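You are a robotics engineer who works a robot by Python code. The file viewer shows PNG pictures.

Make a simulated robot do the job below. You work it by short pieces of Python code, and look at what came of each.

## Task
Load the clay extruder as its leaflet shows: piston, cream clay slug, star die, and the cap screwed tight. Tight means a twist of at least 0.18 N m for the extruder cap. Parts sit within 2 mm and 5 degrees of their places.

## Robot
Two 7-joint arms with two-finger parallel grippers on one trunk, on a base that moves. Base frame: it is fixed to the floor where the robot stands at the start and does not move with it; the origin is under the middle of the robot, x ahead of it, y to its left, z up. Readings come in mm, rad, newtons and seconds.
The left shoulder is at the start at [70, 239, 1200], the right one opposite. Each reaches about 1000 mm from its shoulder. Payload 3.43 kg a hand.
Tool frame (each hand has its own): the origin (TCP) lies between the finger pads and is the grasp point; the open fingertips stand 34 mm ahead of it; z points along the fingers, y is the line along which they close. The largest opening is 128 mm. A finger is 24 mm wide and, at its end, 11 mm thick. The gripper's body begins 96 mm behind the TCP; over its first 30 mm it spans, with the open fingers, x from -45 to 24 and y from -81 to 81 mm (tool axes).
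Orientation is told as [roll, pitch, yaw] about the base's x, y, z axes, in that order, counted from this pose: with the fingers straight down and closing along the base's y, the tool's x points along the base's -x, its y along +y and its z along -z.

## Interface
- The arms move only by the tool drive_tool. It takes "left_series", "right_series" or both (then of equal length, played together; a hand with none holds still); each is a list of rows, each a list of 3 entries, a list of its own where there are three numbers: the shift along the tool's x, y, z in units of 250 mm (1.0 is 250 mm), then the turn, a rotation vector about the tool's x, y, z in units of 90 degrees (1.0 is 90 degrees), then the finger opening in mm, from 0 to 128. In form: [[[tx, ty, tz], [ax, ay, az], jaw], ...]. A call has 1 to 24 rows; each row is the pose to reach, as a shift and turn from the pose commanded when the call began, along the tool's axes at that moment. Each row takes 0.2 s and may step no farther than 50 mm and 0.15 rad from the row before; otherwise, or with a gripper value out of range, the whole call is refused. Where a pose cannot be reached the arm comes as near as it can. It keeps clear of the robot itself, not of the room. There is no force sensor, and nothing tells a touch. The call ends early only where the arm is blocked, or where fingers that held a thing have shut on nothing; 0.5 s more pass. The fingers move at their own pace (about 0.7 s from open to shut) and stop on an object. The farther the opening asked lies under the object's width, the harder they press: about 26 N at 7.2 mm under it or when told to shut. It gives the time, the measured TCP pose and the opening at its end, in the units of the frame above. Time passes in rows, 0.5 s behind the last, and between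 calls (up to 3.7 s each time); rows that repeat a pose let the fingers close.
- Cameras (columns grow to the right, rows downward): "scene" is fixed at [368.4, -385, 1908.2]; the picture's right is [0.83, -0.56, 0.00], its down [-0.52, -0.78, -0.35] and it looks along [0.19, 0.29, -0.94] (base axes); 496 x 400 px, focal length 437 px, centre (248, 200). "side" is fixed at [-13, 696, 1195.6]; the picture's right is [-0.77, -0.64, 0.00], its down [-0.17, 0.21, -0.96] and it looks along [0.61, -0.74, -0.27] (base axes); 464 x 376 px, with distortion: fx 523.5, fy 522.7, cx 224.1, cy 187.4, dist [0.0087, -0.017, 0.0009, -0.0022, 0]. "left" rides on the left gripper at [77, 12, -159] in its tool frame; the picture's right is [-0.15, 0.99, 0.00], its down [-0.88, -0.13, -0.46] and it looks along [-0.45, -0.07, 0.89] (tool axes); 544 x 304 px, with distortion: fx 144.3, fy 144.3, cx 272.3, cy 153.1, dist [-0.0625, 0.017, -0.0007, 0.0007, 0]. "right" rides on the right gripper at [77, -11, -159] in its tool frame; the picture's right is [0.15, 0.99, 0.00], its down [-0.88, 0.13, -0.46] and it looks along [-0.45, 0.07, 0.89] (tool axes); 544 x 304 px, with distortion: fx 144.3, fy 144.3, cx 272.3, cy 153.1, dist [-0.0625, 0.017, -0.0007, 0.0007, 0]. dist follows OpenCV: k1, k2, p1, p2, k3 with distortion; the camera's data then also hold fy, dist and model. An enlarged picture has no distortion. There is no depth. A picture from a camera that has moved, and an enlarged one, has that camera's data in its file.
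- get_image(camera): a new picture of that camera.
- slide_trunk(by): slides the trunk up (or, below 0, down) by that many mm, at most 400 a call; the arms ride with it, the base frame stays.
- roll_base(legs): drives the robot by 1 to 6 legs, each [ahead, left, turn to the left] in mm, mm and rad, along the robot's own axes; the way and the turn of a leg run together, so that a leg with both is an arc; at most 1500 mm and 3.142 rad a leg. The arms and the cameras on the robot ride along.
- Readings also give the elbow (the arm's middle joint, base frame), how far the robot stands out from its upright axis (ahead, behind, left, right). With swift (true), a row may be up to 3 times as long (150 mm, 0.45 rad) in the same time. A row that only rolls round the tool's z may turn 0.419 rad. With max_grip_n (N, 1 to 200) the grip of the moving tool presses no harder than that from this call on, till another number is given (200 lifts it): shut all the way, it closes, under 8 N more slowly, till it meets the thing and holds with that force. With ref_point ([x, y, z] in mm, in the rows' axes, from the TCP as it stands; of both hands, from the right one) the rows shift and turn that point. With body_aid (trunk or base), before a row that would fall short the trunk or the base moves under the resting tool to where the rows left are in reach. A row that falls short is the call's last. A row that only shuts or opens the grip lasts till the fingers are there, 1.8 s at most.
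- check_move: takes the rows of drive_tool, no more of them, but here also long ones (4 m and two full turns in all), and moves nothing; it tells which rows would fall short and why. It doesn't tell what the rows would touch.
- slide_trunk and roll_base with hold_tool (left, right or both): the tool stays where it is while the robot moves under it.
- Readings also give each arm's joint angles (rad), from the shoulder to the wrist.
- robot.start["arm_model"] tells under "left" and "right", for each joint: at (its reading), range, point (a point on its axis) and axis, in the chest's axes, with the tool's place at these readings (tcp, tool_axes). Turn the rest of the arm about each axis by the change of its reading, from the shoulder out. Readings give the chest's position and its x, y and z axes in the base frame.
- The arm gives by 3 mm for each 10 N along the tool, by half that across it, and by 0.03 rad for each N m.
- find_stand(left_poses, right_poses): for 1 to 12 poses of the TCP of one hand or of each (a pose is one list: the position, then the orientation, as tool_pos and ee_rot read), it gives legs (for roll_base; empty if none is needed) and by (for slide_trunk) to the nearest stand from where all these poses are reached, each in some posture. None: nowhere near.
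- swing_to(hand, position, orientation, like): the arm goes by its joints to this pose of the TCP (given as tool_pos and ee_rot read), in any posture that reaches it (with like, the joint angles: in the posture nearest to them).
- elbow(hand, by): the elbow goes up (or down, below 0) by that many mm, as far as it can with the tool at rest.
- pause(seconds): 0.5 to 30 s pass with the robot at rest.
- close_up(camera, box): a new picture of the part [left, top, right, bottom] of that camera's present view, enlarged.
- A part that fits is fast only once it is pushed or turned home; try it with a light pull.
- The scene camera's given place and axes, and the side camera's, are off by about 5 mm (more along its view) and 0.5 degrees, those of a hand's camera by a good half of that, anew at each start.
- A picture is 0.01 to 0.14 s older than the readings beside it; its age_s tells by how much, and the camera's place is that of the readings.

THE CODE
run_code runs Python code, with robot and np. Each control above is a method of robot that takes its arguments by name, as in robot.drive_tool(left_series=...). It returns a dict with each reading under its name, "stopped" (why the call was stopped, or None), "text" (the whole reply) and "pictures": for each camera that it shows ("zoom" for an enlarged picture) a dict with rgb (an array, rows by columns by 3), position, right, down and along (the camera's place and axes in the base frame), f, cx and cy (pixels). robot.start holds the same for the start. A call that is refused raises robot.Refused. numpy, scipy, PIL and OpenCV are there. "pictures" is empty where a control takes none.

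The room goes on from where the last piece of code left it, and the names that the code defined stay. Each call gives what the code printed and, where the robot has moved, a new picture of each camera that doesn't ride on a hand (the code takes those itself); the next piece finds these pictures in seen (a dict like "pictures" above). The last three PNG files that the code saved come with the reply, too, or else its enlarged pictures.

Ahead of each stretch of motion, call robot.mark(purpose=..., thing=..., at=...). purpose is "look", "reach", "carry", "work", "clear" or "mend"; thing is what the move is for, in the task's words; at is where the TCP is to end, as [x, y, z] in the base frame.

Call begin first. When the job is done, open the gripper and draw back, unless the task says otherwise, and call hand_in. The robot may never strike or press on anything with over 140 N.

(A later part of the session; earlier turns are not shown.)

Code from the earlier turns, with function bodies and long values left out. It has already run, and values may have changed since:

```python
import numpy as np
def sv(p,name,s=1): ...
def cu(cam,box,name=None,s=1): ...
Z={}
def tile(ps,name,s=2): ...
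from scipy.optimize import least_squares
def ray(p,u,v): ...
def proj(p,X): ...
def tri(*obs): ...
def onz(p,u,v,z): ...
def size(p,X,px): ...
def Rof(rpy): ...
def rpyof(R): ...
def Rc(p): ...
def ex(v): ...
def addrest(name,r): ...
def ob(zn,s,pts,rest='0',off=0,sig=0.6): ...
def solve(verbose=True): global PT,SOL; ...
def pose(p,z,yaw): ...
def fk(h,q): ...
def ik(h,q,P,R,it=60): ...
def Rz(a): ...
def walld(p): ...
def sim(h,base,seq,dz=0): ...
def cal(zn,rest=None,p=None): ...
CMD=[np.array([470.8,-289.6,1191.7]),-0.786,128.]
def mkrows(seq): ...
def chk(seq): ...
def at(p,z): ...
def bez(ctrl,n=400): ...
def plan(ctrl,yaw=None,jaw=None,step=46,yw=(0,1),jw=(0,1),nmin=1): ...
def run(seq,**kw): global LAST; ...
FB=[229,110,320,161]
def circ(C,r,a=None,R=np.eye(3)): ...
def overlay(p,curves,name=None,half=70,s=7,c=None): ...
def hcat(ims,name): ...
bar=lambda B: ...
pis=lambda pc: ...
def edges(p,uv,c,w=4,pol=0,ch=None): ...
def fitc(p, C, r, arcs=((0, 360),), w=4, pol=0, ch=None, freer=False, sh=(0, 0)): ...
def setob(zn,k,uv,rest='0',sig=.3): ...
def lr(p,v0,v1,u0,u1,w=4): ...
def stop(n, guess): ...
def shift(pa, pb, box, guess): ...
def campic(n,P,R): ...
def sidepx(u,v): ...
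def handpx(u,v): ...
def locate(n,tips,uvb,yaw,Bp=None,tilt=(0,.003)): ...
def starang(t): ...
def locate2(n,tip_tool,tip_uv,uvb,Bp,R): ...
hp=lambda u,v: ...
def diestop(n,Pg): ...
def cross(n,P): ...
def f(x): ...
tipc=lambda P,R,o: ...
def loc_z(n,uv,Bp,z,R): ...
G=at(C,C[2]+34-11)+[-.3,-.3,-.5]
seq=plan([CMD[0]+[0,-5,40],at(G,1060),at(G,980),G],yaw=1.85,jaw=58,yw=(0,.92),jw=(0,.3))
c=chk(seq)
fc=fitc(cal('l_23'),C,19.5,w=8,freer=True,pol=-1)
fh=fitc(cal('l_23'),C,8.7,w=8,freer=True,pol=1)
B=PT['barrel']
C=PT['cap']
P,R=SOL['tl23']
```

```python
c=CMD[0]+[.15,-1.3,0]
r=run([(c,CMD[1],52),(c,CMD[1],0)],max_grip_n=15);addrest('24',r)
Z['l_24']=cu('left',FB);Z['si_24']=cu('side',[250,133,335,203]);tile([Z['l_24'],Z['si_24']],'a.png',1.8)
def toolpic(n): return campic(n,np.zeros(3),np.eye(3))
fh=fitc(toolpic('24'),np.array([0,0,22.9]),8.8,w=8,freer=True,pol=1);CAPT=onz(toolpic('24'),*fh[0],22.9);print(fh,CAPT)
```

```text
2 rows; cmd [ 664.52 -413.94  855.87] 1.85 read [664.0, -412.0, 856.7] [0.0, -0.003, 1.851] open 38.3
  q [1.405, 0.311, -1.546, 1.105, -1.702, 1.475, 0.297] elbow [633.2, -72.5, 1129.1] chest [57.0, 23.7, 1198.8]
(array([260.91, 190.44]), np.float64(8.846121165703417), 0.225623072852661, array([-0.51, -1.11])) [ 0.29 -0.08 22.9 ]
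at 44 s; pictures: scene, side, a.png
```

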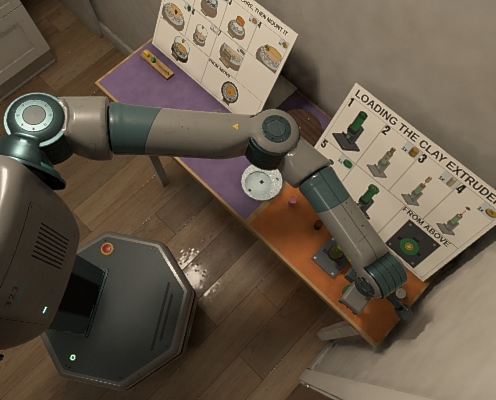

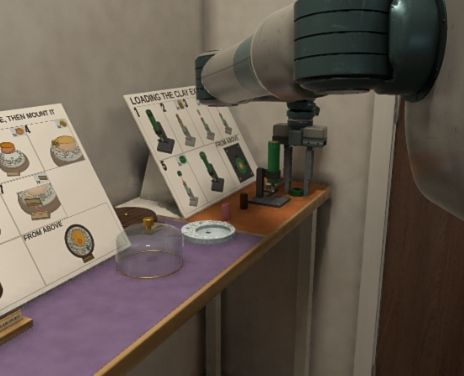

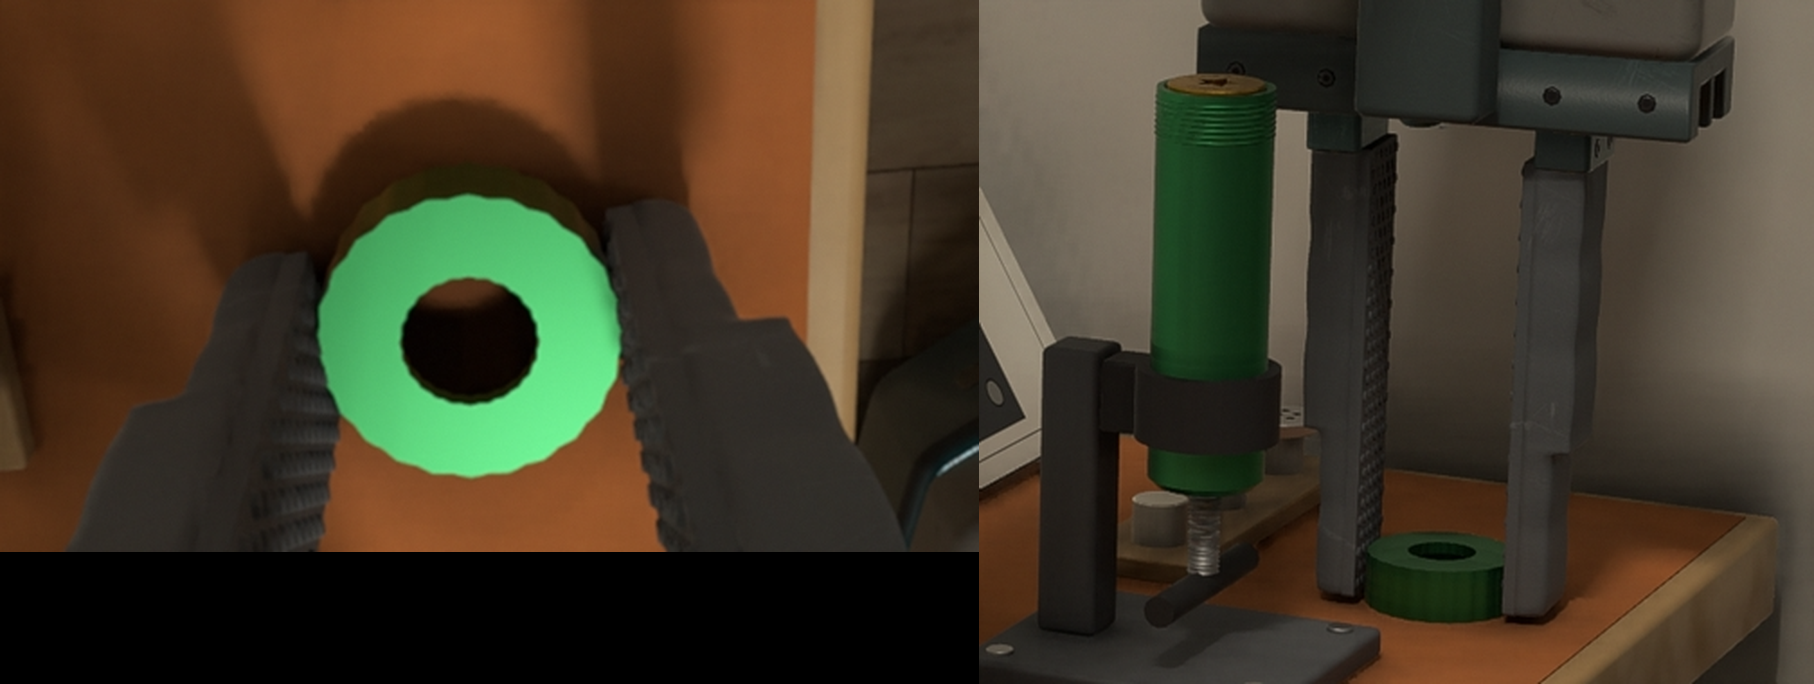

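```python
H=at(B,B[2]+1+36.9+2.3)+[-.7,-.7,0]
seq=plan([at(CMD[0],990),at(CMD[0],1060),at(H,1065),H],yaw=4.3,yw=(.1,.98))
for s in seq: print(s[0],round(s[1],2),round(np.linalg.norm(s[0][:2]-B[:2])))
c=chk(seq);print(c)
if c.startswith('every') and all(s[0][2]>1008 or np.linalg.norm(s[0][:2]-B[:2])>68 for s in seq):
    robot.mark(purpose='carry',thing='cap',at=at(B,B[2]+30).tolist())
    r=run(seq);stop('25',None)
    hcat([overlay(Z['l_25'],[],half=120,s=4,c=(262,175)),overlay(Z['si_25'],[],half=80,s=6,c=(227,210))],'a.png')
```

```text
[ 664.52 -413.94  862.73] 1.85 97
[ 664.52 -413.91  876.45] 1.85 97
[ 664.53 -413.83  890.17] 1.93 97
[ 664.55 -413.62  903.89] 2.07 96
[ 664.59 -413.24  917.6 ] 2.21 96
[ 664.66 -412.59  931.3 ] 2.35 95
[ 664.77 -411.6   944.99] 2.5 94
[ 664.93 -410.13  958.63] 2.64 93
[ 665.16 -408.03  972.18] 2.78 91
[ 665.48 -405.1   985.58] 2.92 88
[ 665.92 -401.07  998.68] 3.07 84
[ 666.51 -395.62 1011.25] 3.21 78
[ 667.31 -388.34 1022.83] 3.35 71
[ 668.34 -378.89 1032.68] 3.49 62
[ 669.6  -367.24 1039.73] 3.64 50
[ 671.05 -354.02 1042.81] 3.78 37
[ 672.51 -340.57 1041.07] 3.92 23
[ 673.79 -328.85 1034.24] 4.06 11
[ 674.63 -321.11 1023.08] 4.21 3
[ 674.89 -318.76 1013.81] 4.3 1
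[ 674.92 -318.48 1009.01] 4.3 1
every row is in reach
21 rows; cmd [ 674.92 -318.48 1009.01] 4.3 read [673.7, -315.3, 1009.4] [-0.004, 0.001, -1.986] open 38.3
  q [1.562, 0.564, -1.421, 1.484, -1.592, 1.714, 2.861] elbow [684.4, 19.2, 1199.9] chest [57.3, 24.3, 1198.9]
at 48 s; pictures: scene, side, a.png
```

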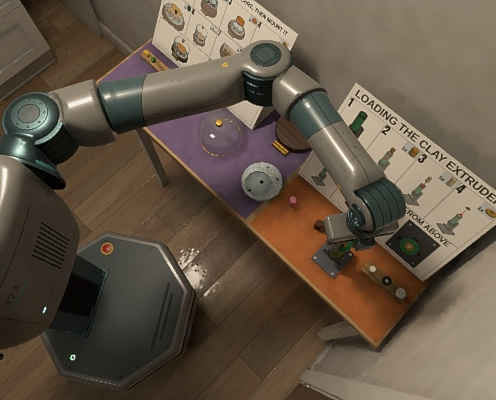

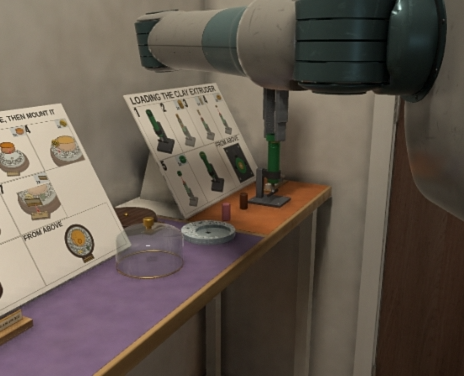

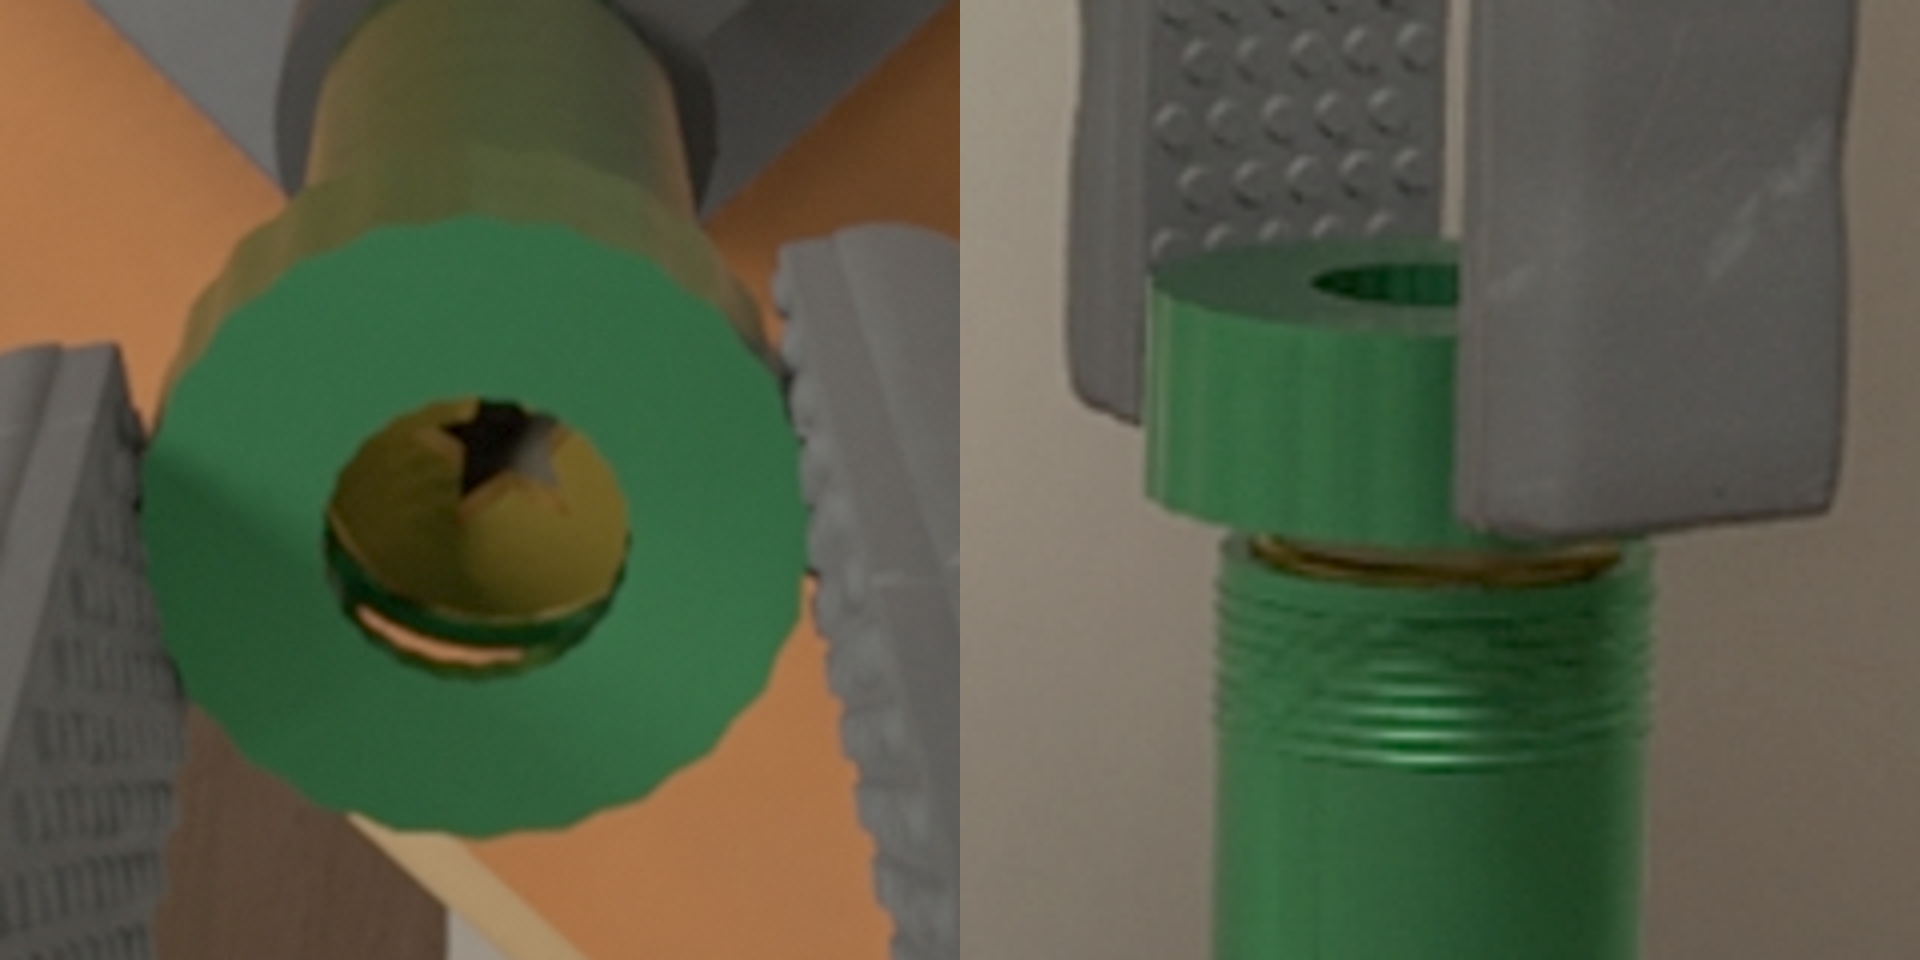

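```python
h4=lambda u,v:np.array([142+u/4,55+v/4]);s6=lambda u,v:np.array([147+(u-960)/6,130+v/6])
R25=Rof([-.002,0,-1.985])
def caploc(n,Pg,R,show=True):
    P=Pg.copy()
    for it in range(3):
        pg=campic(n,P,R);ps=cal('si_'+n);w=(7,3,2)[it]
        # barrel flanks in the hand picture
        Q=B-[0,0,38];v=Q-pg['position'];lat=np.cross(v,[0,0,1]);lat/=np.linalg.norm(lat)
        e=[]
        for sg in(-1,1):
            uv=proj(pg,np.array([B-[0,0,z]+sg*14.25*lat for z in np.arange(40,56,1.)]));ee=edges(pg,uv,np.tile([1.,0],(len(uv),1)),w);e.append(np.median(ee[:,0]-uv[:,0]))
        ub=proj(pg,B-[0,0,48])[0,0]+np.mean(e)
        fr=fitc(pg,B+[0,0,.6],11.8,((235,300),),w=w,pol=-1,ch=[1,0,0])
        Ct=P+R@CAPT
        lat2=np.array(ps['right']);uv=proj(ps,np.array([Ct-[0,0,z]-19.55*lat2 for z in np.arange(2,13.5,.5)]));ee=edges(ps,uv,np.tile([1.,0],(len(uv),1)),w,1,[-1,1,0]);du=np.median(ee[:,0]-uv[:,0])
        ft=fitc(ps,Ct,8.8,((100,260),),w=min(w,4),pol=1)
        tgt=np.array([proj(ps,Ct)[0,0]+du,ft[0][0],ft[0][1]])
        def f(P):
            pg=campic(n,P,R);a=proj(ps,P+R@CAPT)[0];b=proj(pg,B+[0,0,.6])[0]
            return np.r_[(proj(pg,B-[0,0,48])[0,0]-ub)*.5,(b[0]-fr[0][0])*.4,b[1]-fr[0][1],a[0]-tgt[0],(a[0]-tgt[1])*.5,a[1]-tgt[2]]
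        s=least_squares(f,P);P=s.x
    print('flanks',e,'res',s.fun,'cap top - B',P+R@CAPT-B,'err',P-CMD[0])
    Ct=P+R@CAPT
    hcat([overlay(campic(n,P,R),[circ(B,14.45),circ(B+[0,0,.6],11.8),circ(B+[0,0,1],5.8),circ(Ct,8.8)],half=120,s=4,c=(262,175)),overlay(cal('si_'+n),[circ(Ct,19.55),circ(Ct,8.8),circ(Ct-[0,0,14],19.55)],half=80,s=6,c=(227,210))],'a.png')
    return P
P25=caploc('25',B+[-1.2,1.7,39.7],R25)
```

```text
flanks [np.float64(2.0), np.float64(-2.0)] res [-0.07 -0.22  0.34  0.08  0.94 -0.18] cap top - B [-0.94  1.5  16.61] err [-0.25  1.88 -0.69]
at 48 s; pictures: a.png
```

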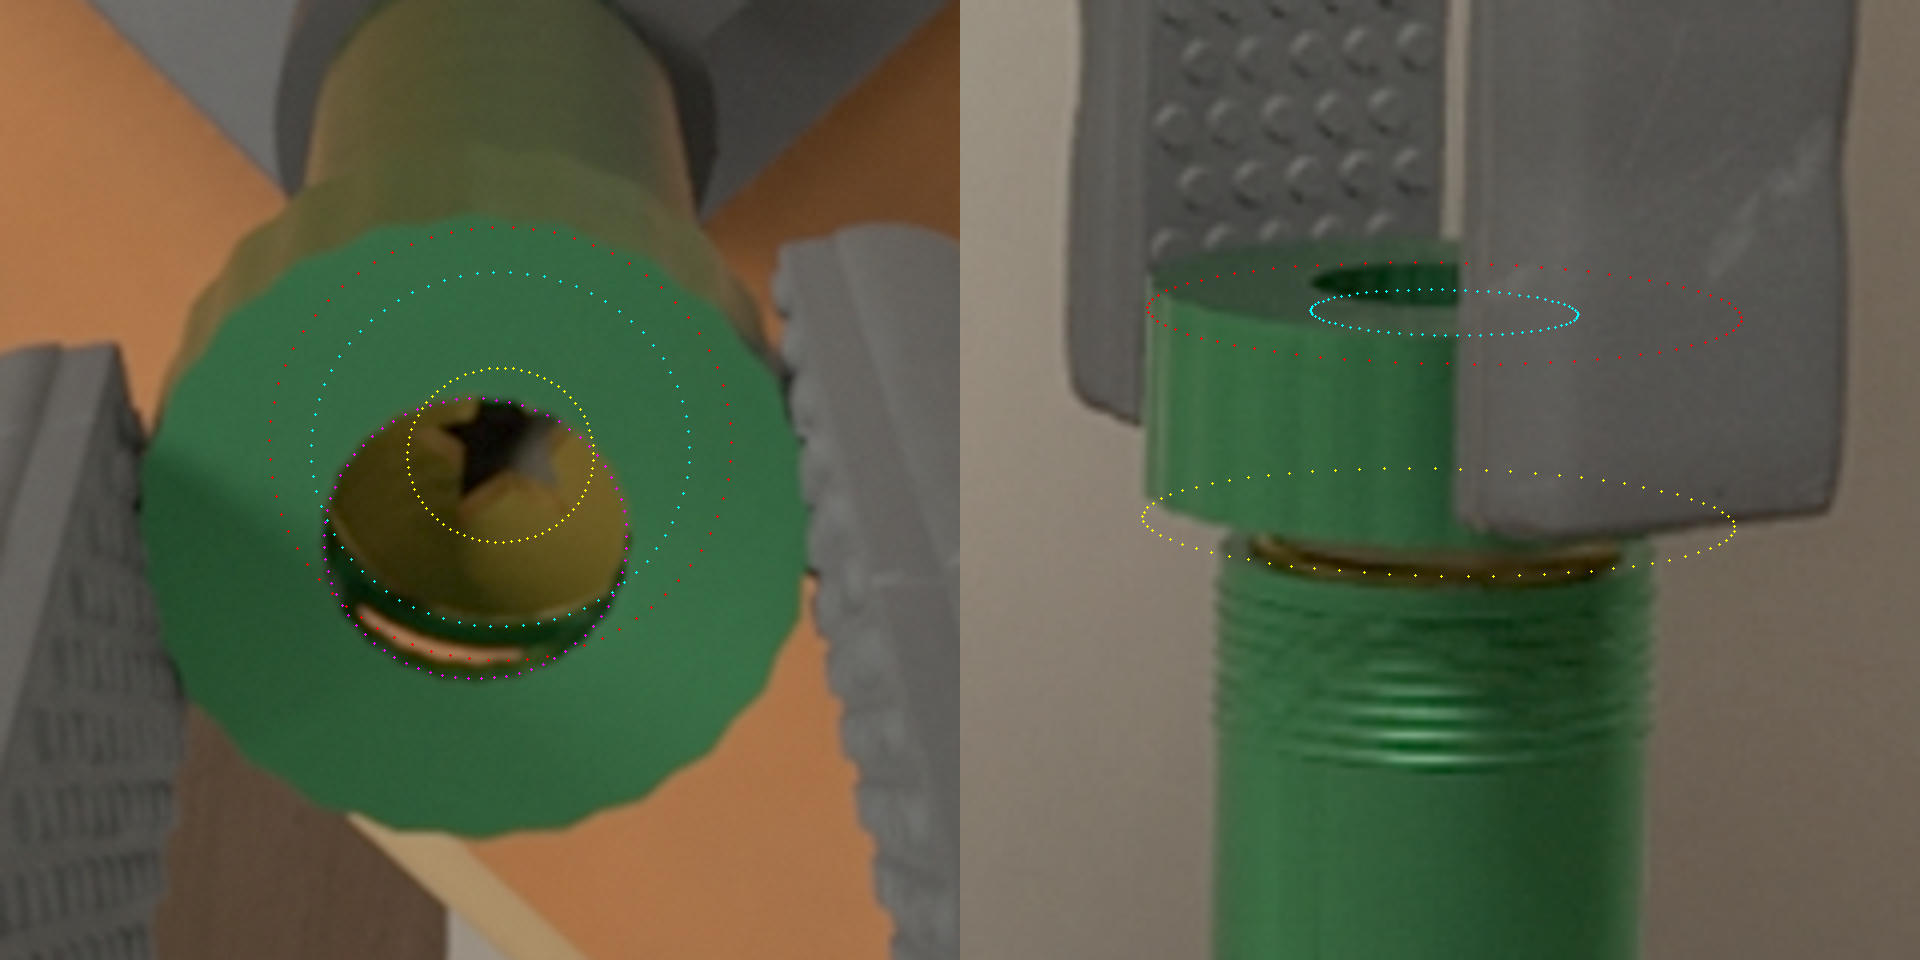

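```python
def caploc(n,Pg,R):
    P=Pg.copy()
    for it in range(3):
        pg=campic(n,P,R);ps=cal('si_'+n);w=(6,3,2.5)[it]
        Q=B-[0,0,38];v=Q-pg['position'];lat=np.cross(v,[0,0,1]);lat/=np.linalg.norm(lat)
        e=[]
        for sg in(-1,1):
            uv=proj(pg,np.array([B-[0,0,z]+sg*14.0*lat for z in np.arange(56,70,1.)]));ee=edges(pg,uv,np.tile([1.,0],(len(uv),1)),w);e.append(round(float(np.median(ee[:,0]-uv[:,0])),2))
        ub=proj(pg,B-[0,0,63])[0,0]+np.mean(e)
        fr=fitc(pg,B+[0,0,.6],11.8,((245,290),),w=w,pol=-1,ch=[1,0,0])
        Ct=P+R@CAPT
        lat2=np.array(ps['right']);uv=proj(ps,np.array([Ct-[0,0,z]-19.55*lat2 for z in np.arange(2,13.5,.5)]));ee=edges(ps,uv,np.tile([1.,0],(len(uv),1)),w,-1,[0,0,1]);du=np.median(ee[:,0]-uv[:,0])
        ft=fitc(ps,Ct,8.8,((100,260),),w=min(w,3),pol=1,ch=[1,0,0])
        tgt=np.array([proj(ps,Ct)[0,0]+du,ft[0][0],ft[0][1]])
        def f(P):
            pg=campic(n,P,R);a=proj(ps,P+R@CAPT)[0];b=proj(pg,B+[0,0,.6])[0]
            return np.r_[(proj(pg,B-[0,0,63])[0,0]-ub)*.5,(b[0]-fr[0][0])*.3,b[1]-fr[0][1],(a[0]-tgt[0])*.5,(a[0]-tgt[1])*.5,a[1]-tgt[2]]
        s=least_squares(f,P);P=s.x
    print('flanks',e,'res',s.fun,'cap top - B',P+R@CAPT-B,'err',P-CMD[0])
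    Ct=P+R@CAPT
    hcat([overlay(campic(n,P,R),[circ(B,14.45),circ(B+[0,0,.6],11.8),circ(B+[0,0,1],5.8),circ(Ct,8.8)],half=120,s=4,c=(262,175)),overlay(cal('si_'+n),[circ(Ct,19.55),circ(Ct,8.8),circ(Ct-[0,0,14],19.55)],half=80,s=6,c=(227,210))],'a.png')
    return P
P25=caploc('25',B+[-1.1,1.7,41.4],R25)
```

```text
flanks [2.5, -0.45] res [-0.17  0.61 -0.34 -0.48 -0.6   0.18] cap top - B [-1.08  2.38 18.51] err [-0.38  2.76  1.21]
at 48 s; pictures: a.png
```

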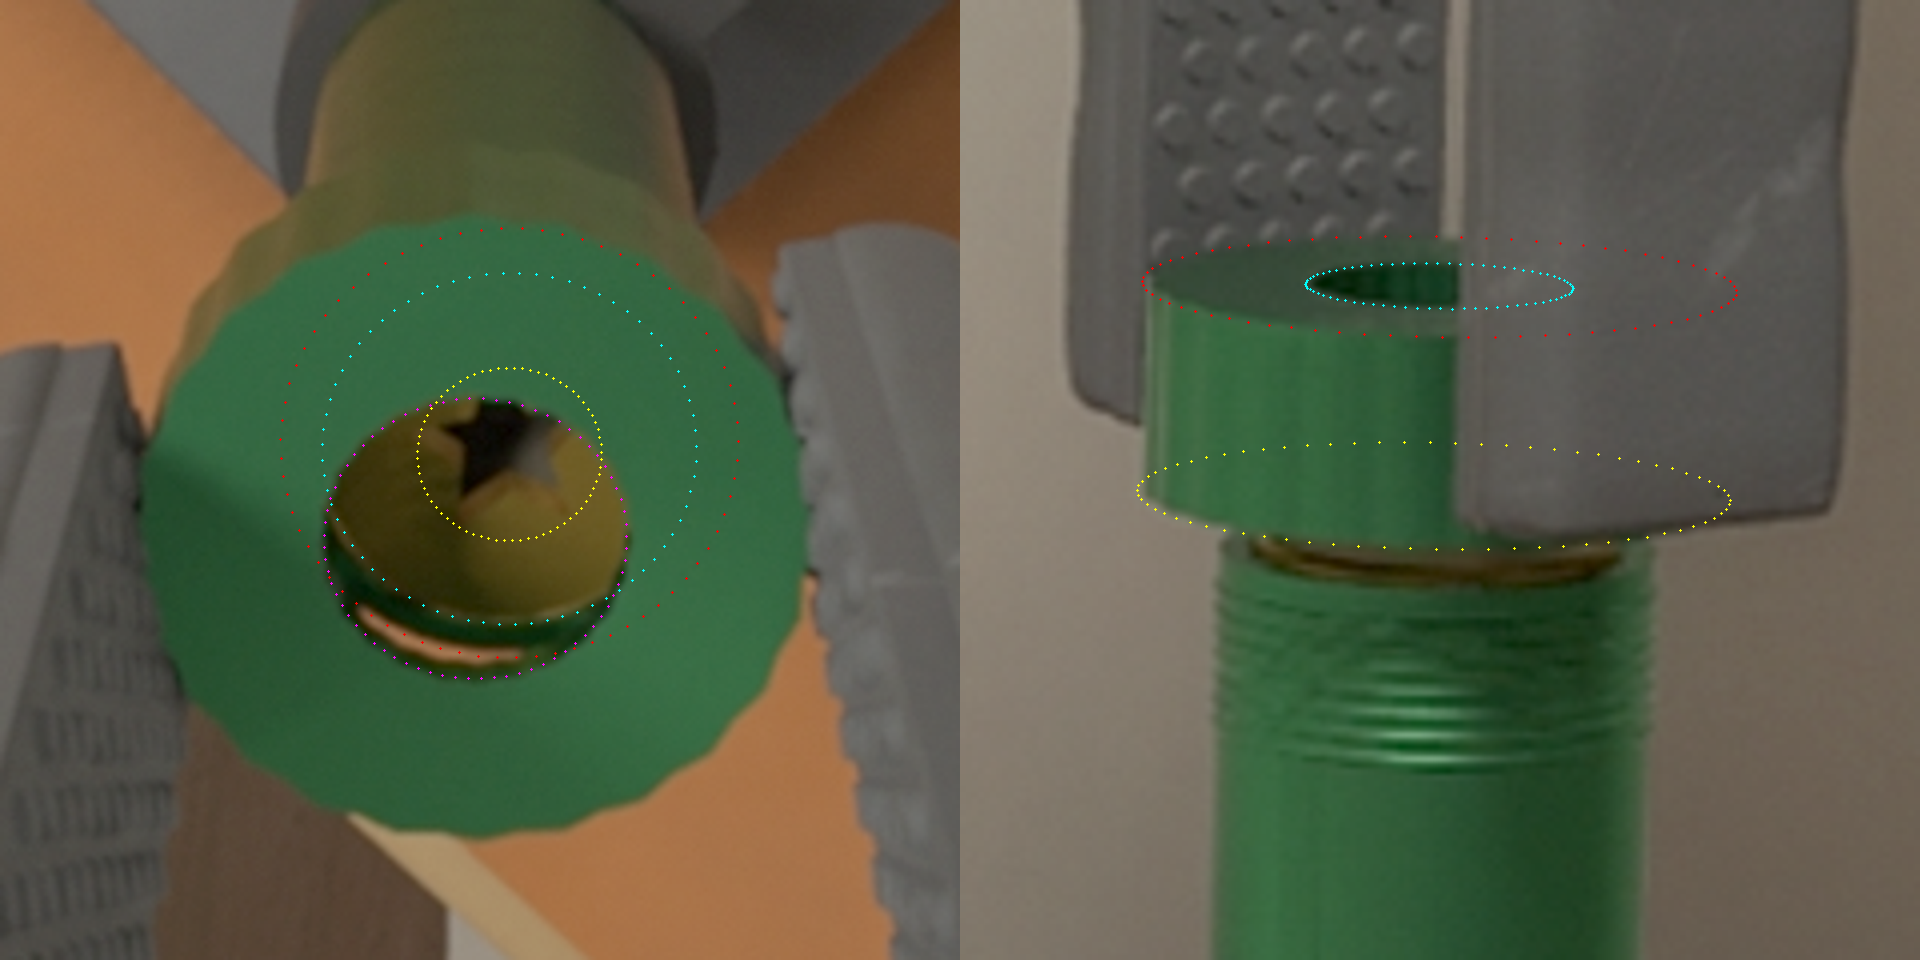

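```python
c=CMD[0]+[.6,-1.1,0]
r=run([(c+[0,0,-z],CMD[1],0) for z in(1.2,2.2)]);stop('26',None)
print(shift(Z['si_25'],Z['si_26'],(160,135,225,195),(0,6)),shift(Z['l_25'],Z['l_26'],(205,55,325,90),(0,0)))
P26=caploc('26',P25+[.9,-1.8,-2.5],R25)
```

```text
2 rows; cmd [ 675.52 -319.58 1006.81] 4.3 read [675.1, -317.1, 1008.5] [-0.004, 0.001, -1.988] open 38.3
  q [1.56, 0.559, -1.422, 1.477, -1.593, 1.712, 2.855] elbow [680.7, 19.4, 1197.7] chest [57.2, 24.3, 1198.8]
[1.49 3.01] [-4.45 -3.75]
flanks [2.5, -0.65] res [-0.15  0.41 -0.18 -0.18 -0.39  0.09] cap top - B [-0.65  0.43 17.01] err [-0.56  1.91  1.91]
at 49 s; pictures: scene, side, a.png
```

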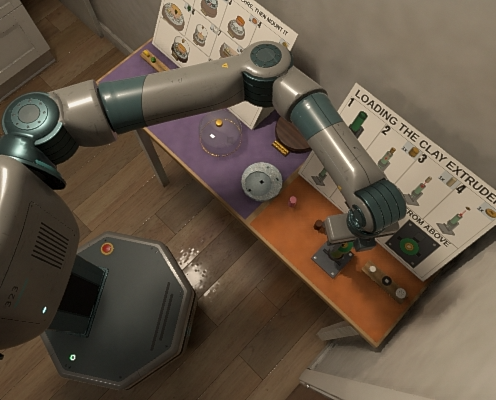

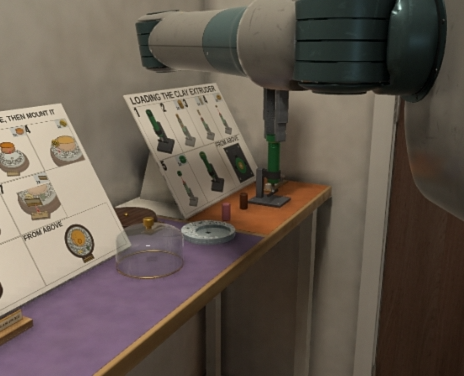

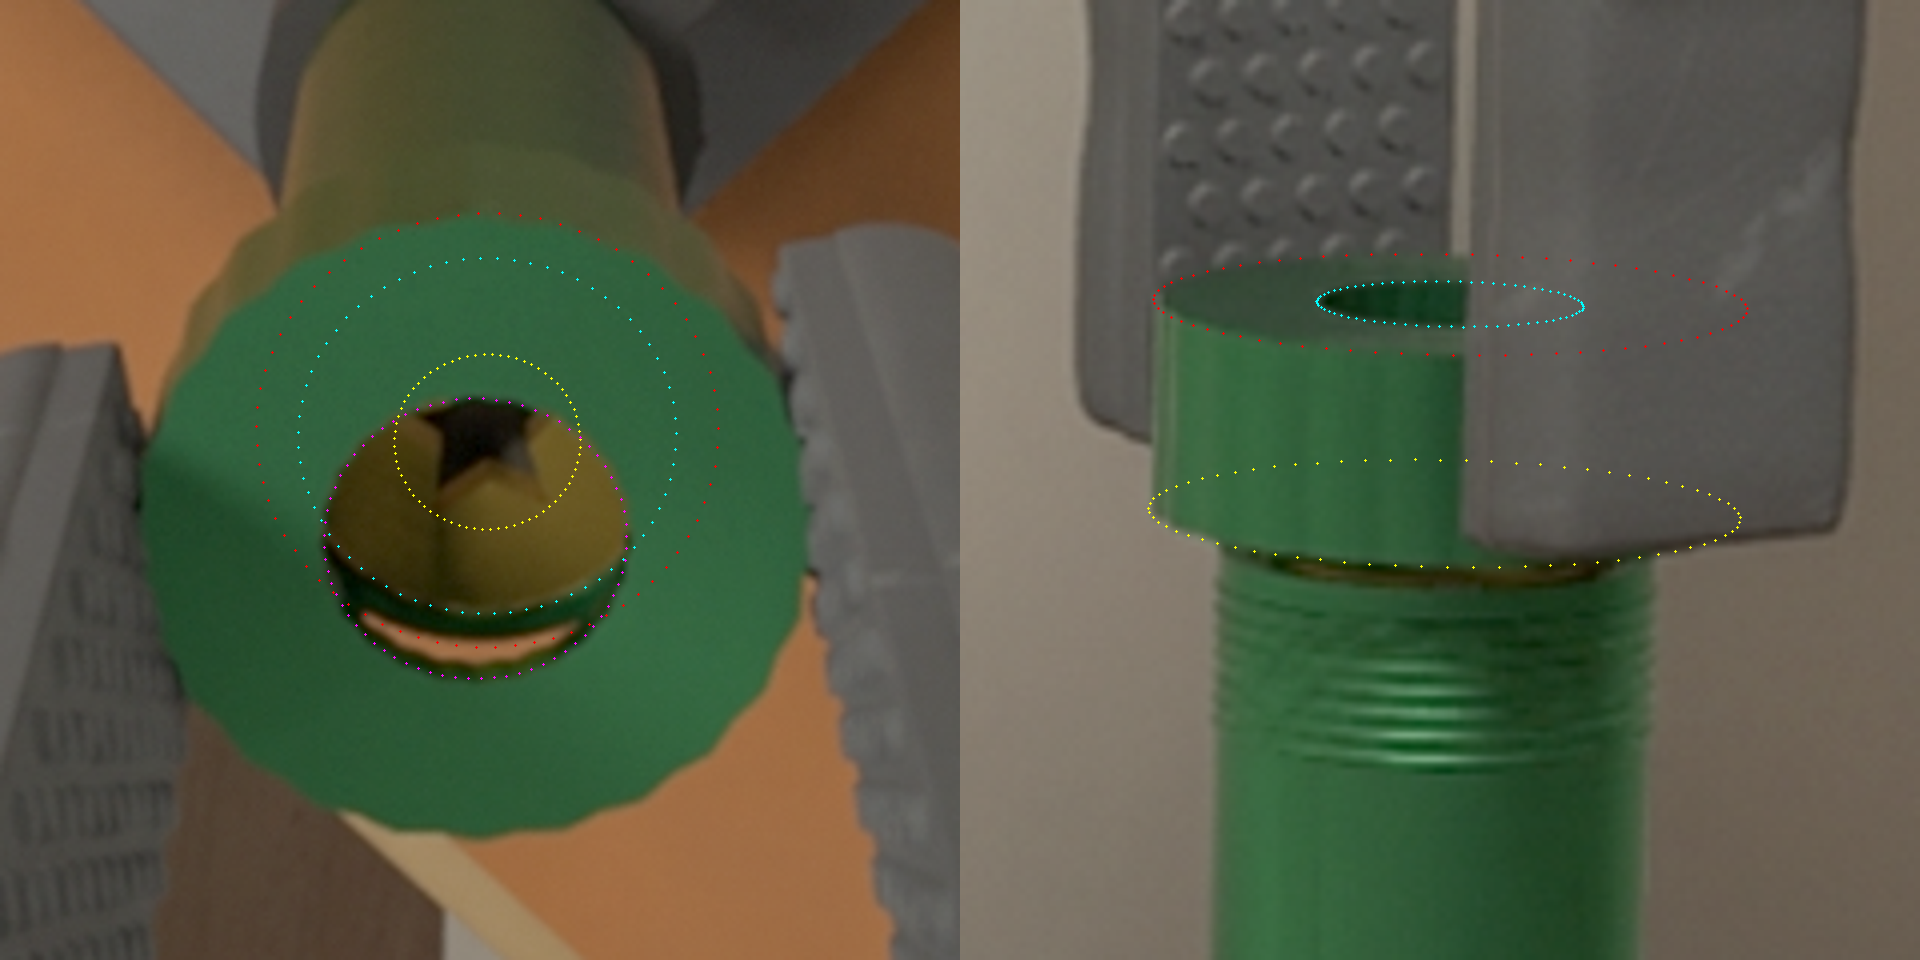

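```python
c=CMD[0]+[.65,.05,0]
r=run([(c+[0,0,-z],CMD[1],0) for z in(1,3,5,7)]);stop('27',None)
d=shift(Z['si_26'],Z['si_27'],(160,135,225,195),(0,16));print(d,'slip',shift(Z['l_26'],Z['l_27'],(200,105,320,130),(0,0)))
P27=caploc('27',P26+[.6,0,-d[1]/2.5],R25)
```

```text
4 rows; cmd [ 676.17 -319.53  999.81] 4.3 read [674.8, -318.4, 1002.0] [-0.004, 0.001, -1.988] open 38.2
  q [1.552, 0.559, -1.426, 1.473, -1.599, 1.703, 2.852] elbow [682.1, 18.8, 1195.9] chest [56.1, 24.2, 1199.8]
[-1.37 15.9 ] slip [-2.87  1.71]
flanks [2.5, -2.5] res [-0.08 -0.13  0.21  0.26  0.44 -0.12] cap top - B [-0.07 -0.43 10.34] err [-0.62  1.    2.24]
at 50 s; pictures: scene, side, a.png
```

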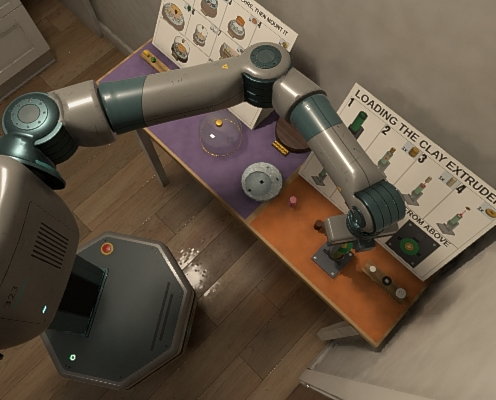

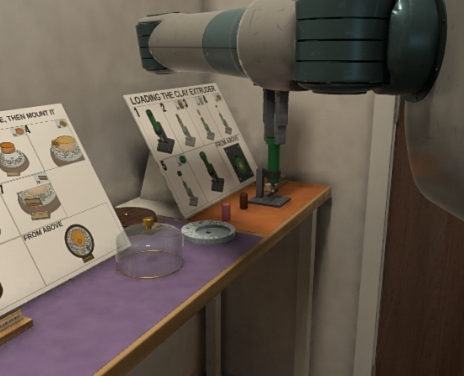

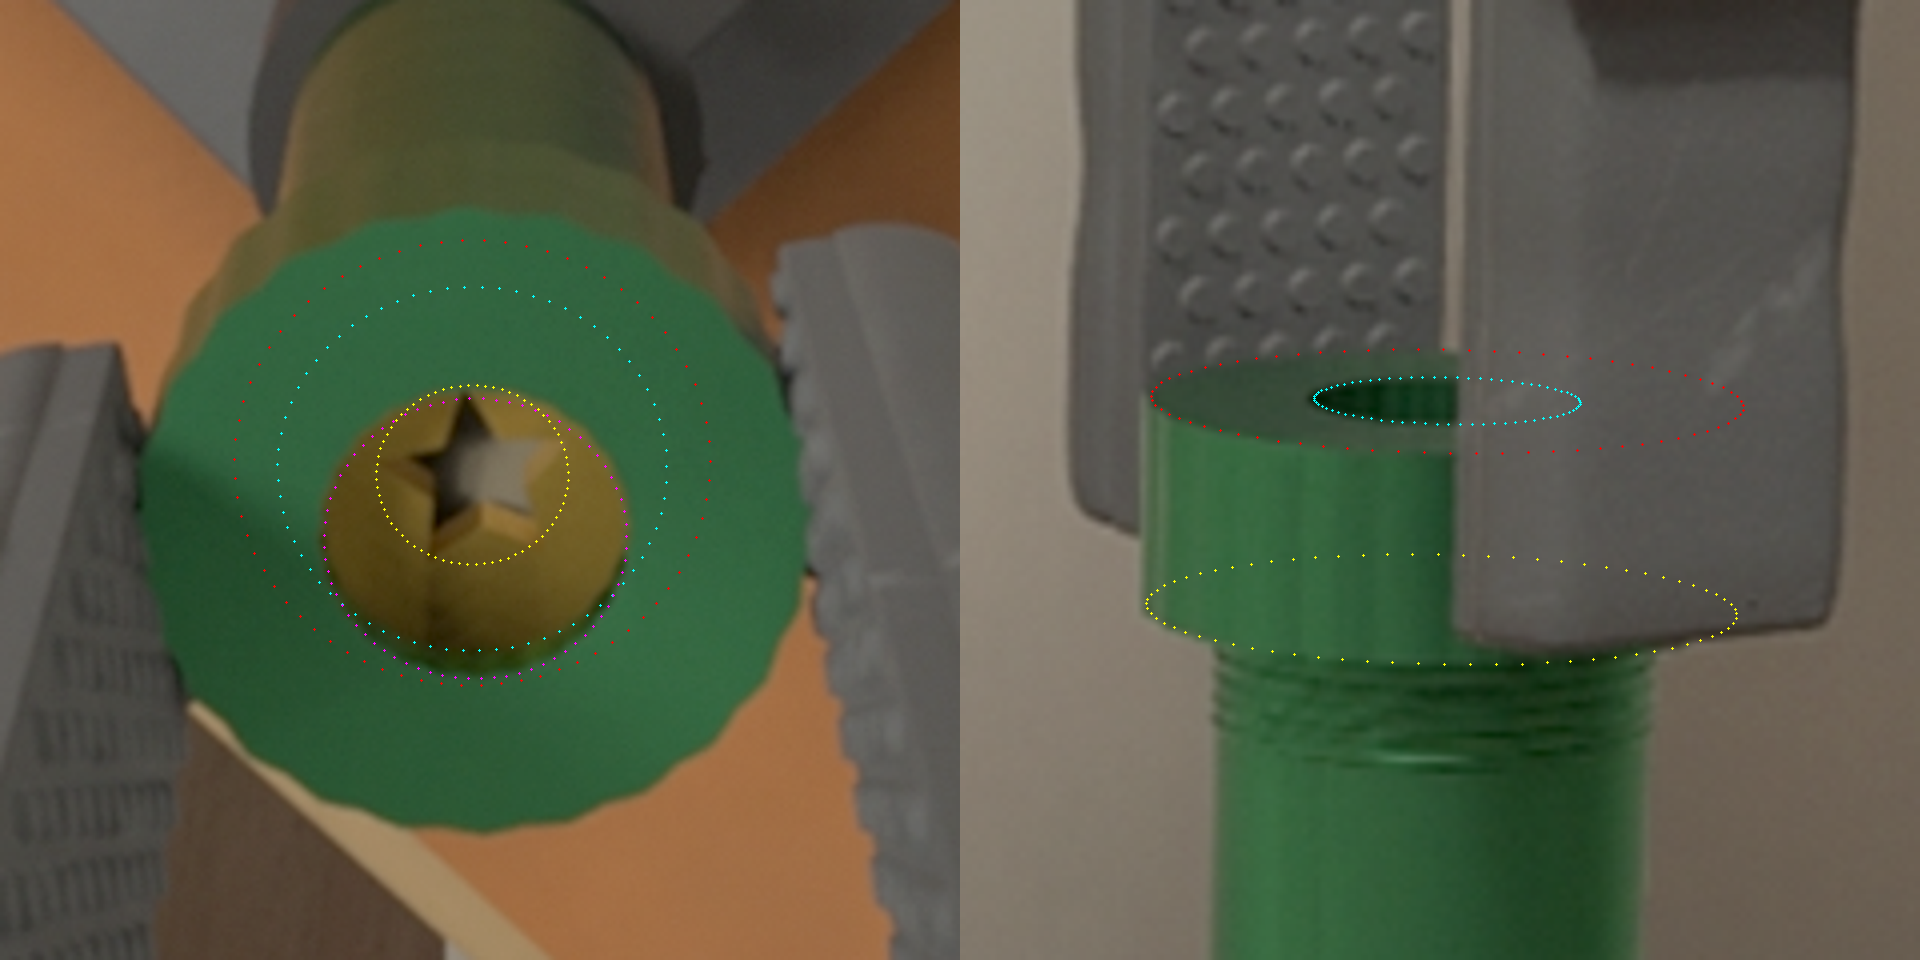

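```python
c=CMD[0]+[.2,.7,0]
r=run([(c+[0,0,-z],CMD[1],0) for z in(2,4.2)]);stop('28',None)
d=shift(Z['si_27'],Z['si_28'],(160,135,225,185),(0,8));d2=shift(Z['si_27'],Z['si_28'],(200,190,226,204),(0,8));print('finger',d,'cap',d2)
def capin(n):
    fh=fitc(toolpic(n),np.array([.3,0,22.9]),8.8,w=5,freer=True,pol=-1,ch=[1,-.8,0]);return fh
print(capin('26'),capin('27'),capin('28'))
P28=caploc('28',P27+[.2,.6,-d2[1]/2.5],R25)
```

```text
2 rows; cmd [ 676.37 -318.83  995.61] 4.3 read [674.8, -318.4, 1002.0] [-0.004, 0.0, -1.988] open 38.2
  q [1.55, 0.56, -1.424, 1.471, -1.6, 1.702, 2.85] elbow [682.1, 18.8, 1195.9] chest [56.9, 24.7, 1200.1]
finger [0. 0.] cap [-0.03  0.03]
(array([260.92, 188.15]), np.float64(8.566649450174129), 0.8620842822701383, array([-0.31, -2.22])) (array([260.71, 188.7 ]), np.float64(8.95576357196047), 0.3629763897700011, array([-0.51, -1.68])) (array([260.62, 188.61]), np.float64(8.943463791731906), 0.35700632708020075, array([-0.6 , -1.76]))
flanks [2.5, -2.5] res [-0.11 -0.03  0.15  0.12  0.38 -0.09] cap top - B [-0.05 -0.32 10.32] err [-0.81  0.42  6.42]
at 51 s; pictures: scene, side, a.png
```

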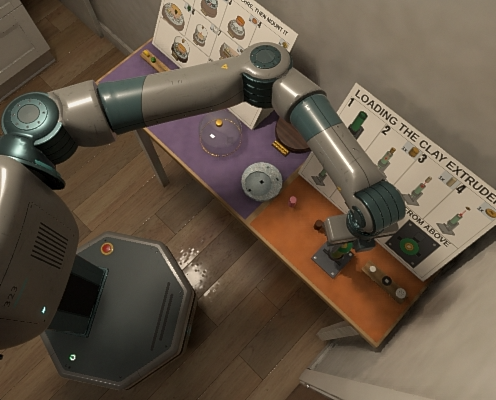

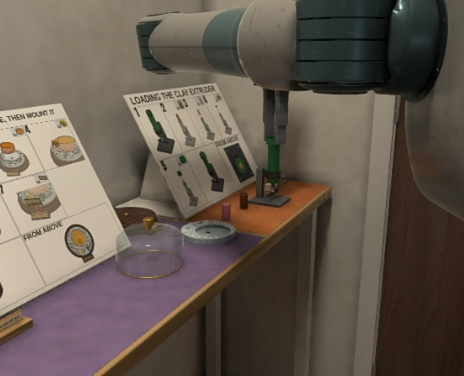

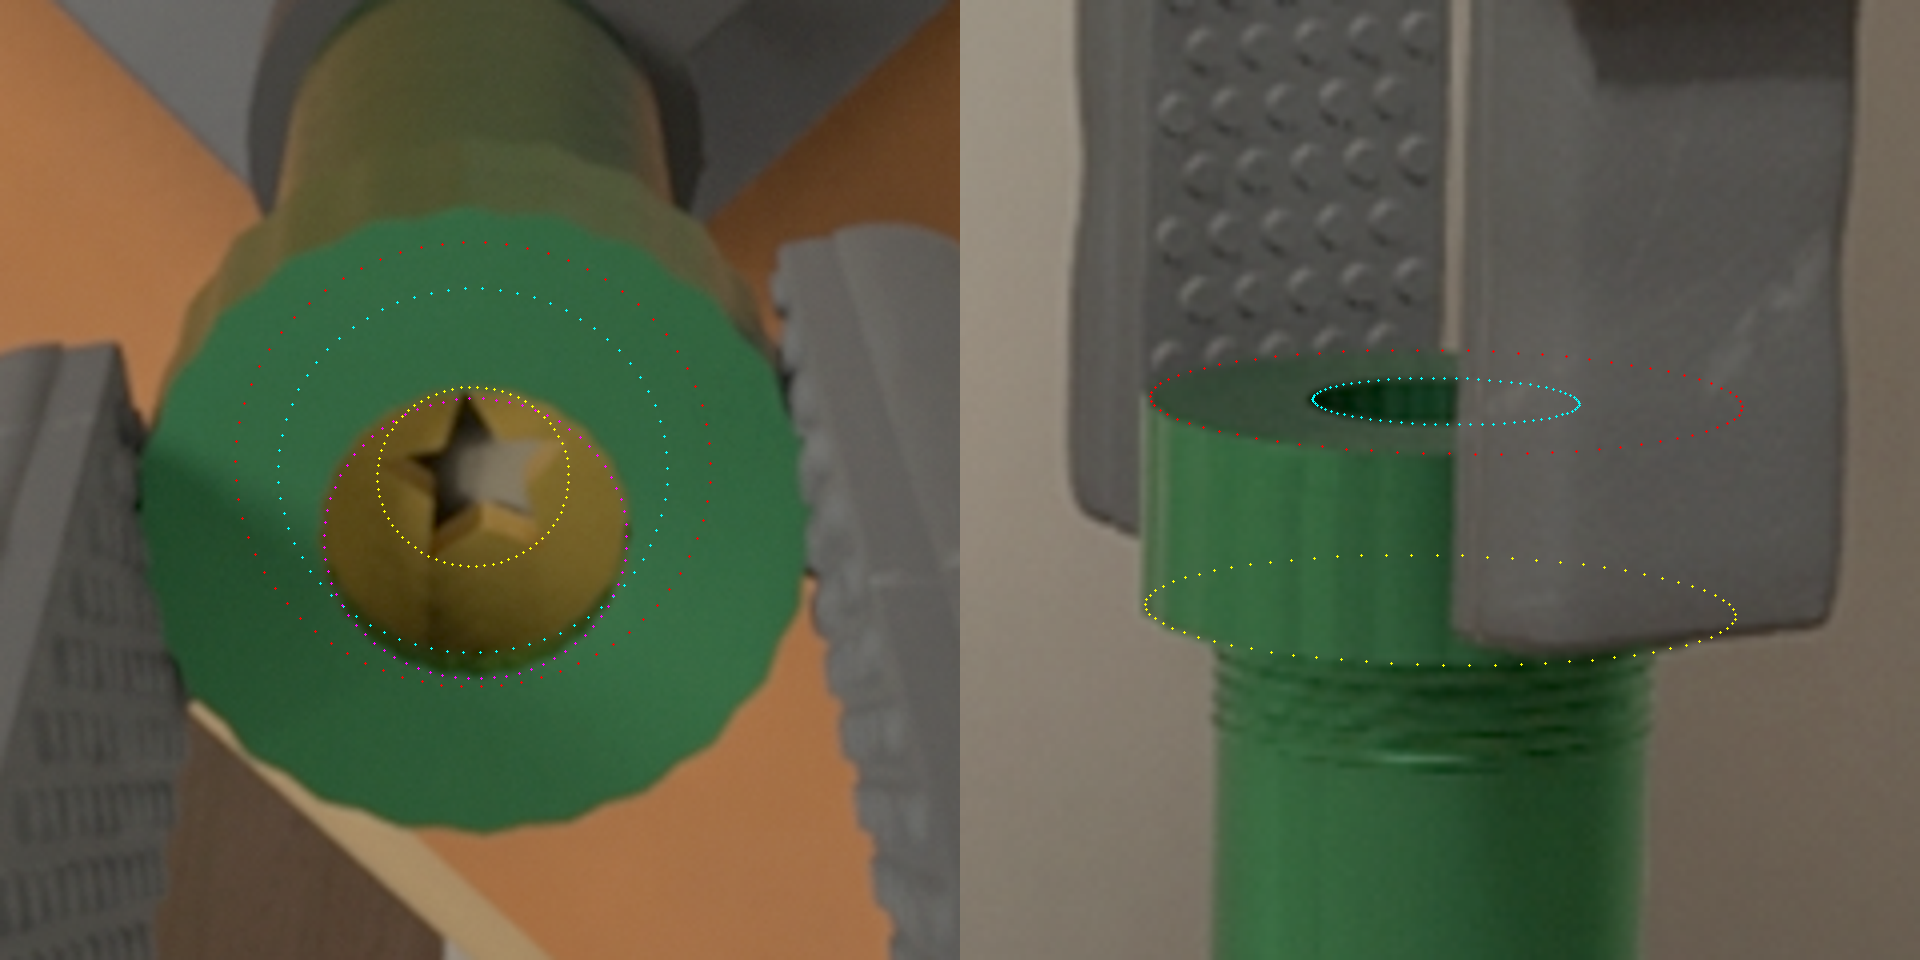

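```python
def turn(dyaw,dp=(0,0,0),step=.33,**kw):
    c=CMD[0]+np.array(dp,float);y0=CMD[1];sg=np.sign(dyaw);first=min(.14,abs(dyaw))*sg
    n=int(np.ceil(abs(dyaw-first)/step))
    seq=[(c,y0+first,CMD[2])]+[(c,y0+first+(dyaw-first)*(i+1)/n,CMD[2]) for i in range(n)]
    return run(seq,**kw)
robot.mark(purpose='work',thing='cap',at=at(B,998).tolist())
r=turn(2.16-4.3,(-.1,0,2.7));stop('29',None)
def capshow(n,zt):
    ps=cal('si_'+n);ft=fitc(ps,B+[0,0,zt],8.8,w=4,pol=1,ch=[1,0,0])
    z=zt-ft[3][1]/2.5;print('cap top z',z,'lat px',ft[3][0],ft[2]);Ct=B+[0,0,z]
    hcat([overlay(toolpic(n),[circ(CAPT,8.8)],half=120,s=4,c=(262,175)),overlay(ps,[circ(Ct,19.55),circ(Ct,8.8),circ(Ct-[0,0,14],19.55)],half=80,s=6,c=(227,210))],'a.png');return z
capshow('29',9.2)
```

```text
8 rows; cmd [ 676.27 -318.83  998.31] 2.16 read [674.3, -318.1, 1000.9] [-0.006, -0.002, 2.162] open 38.2
  q [1.56, 0.562, -1.445, 1.478, -1.593, 1.691, 0.721] elbow [684.5, 22.5, 1200.7] chest [54.6, 25.2, 1200.2]
cap top z 9.832137349326281 lat px -0.23807373614308988 0.09569807891658265
at 53 s; pictures: scene, side, a.png
```

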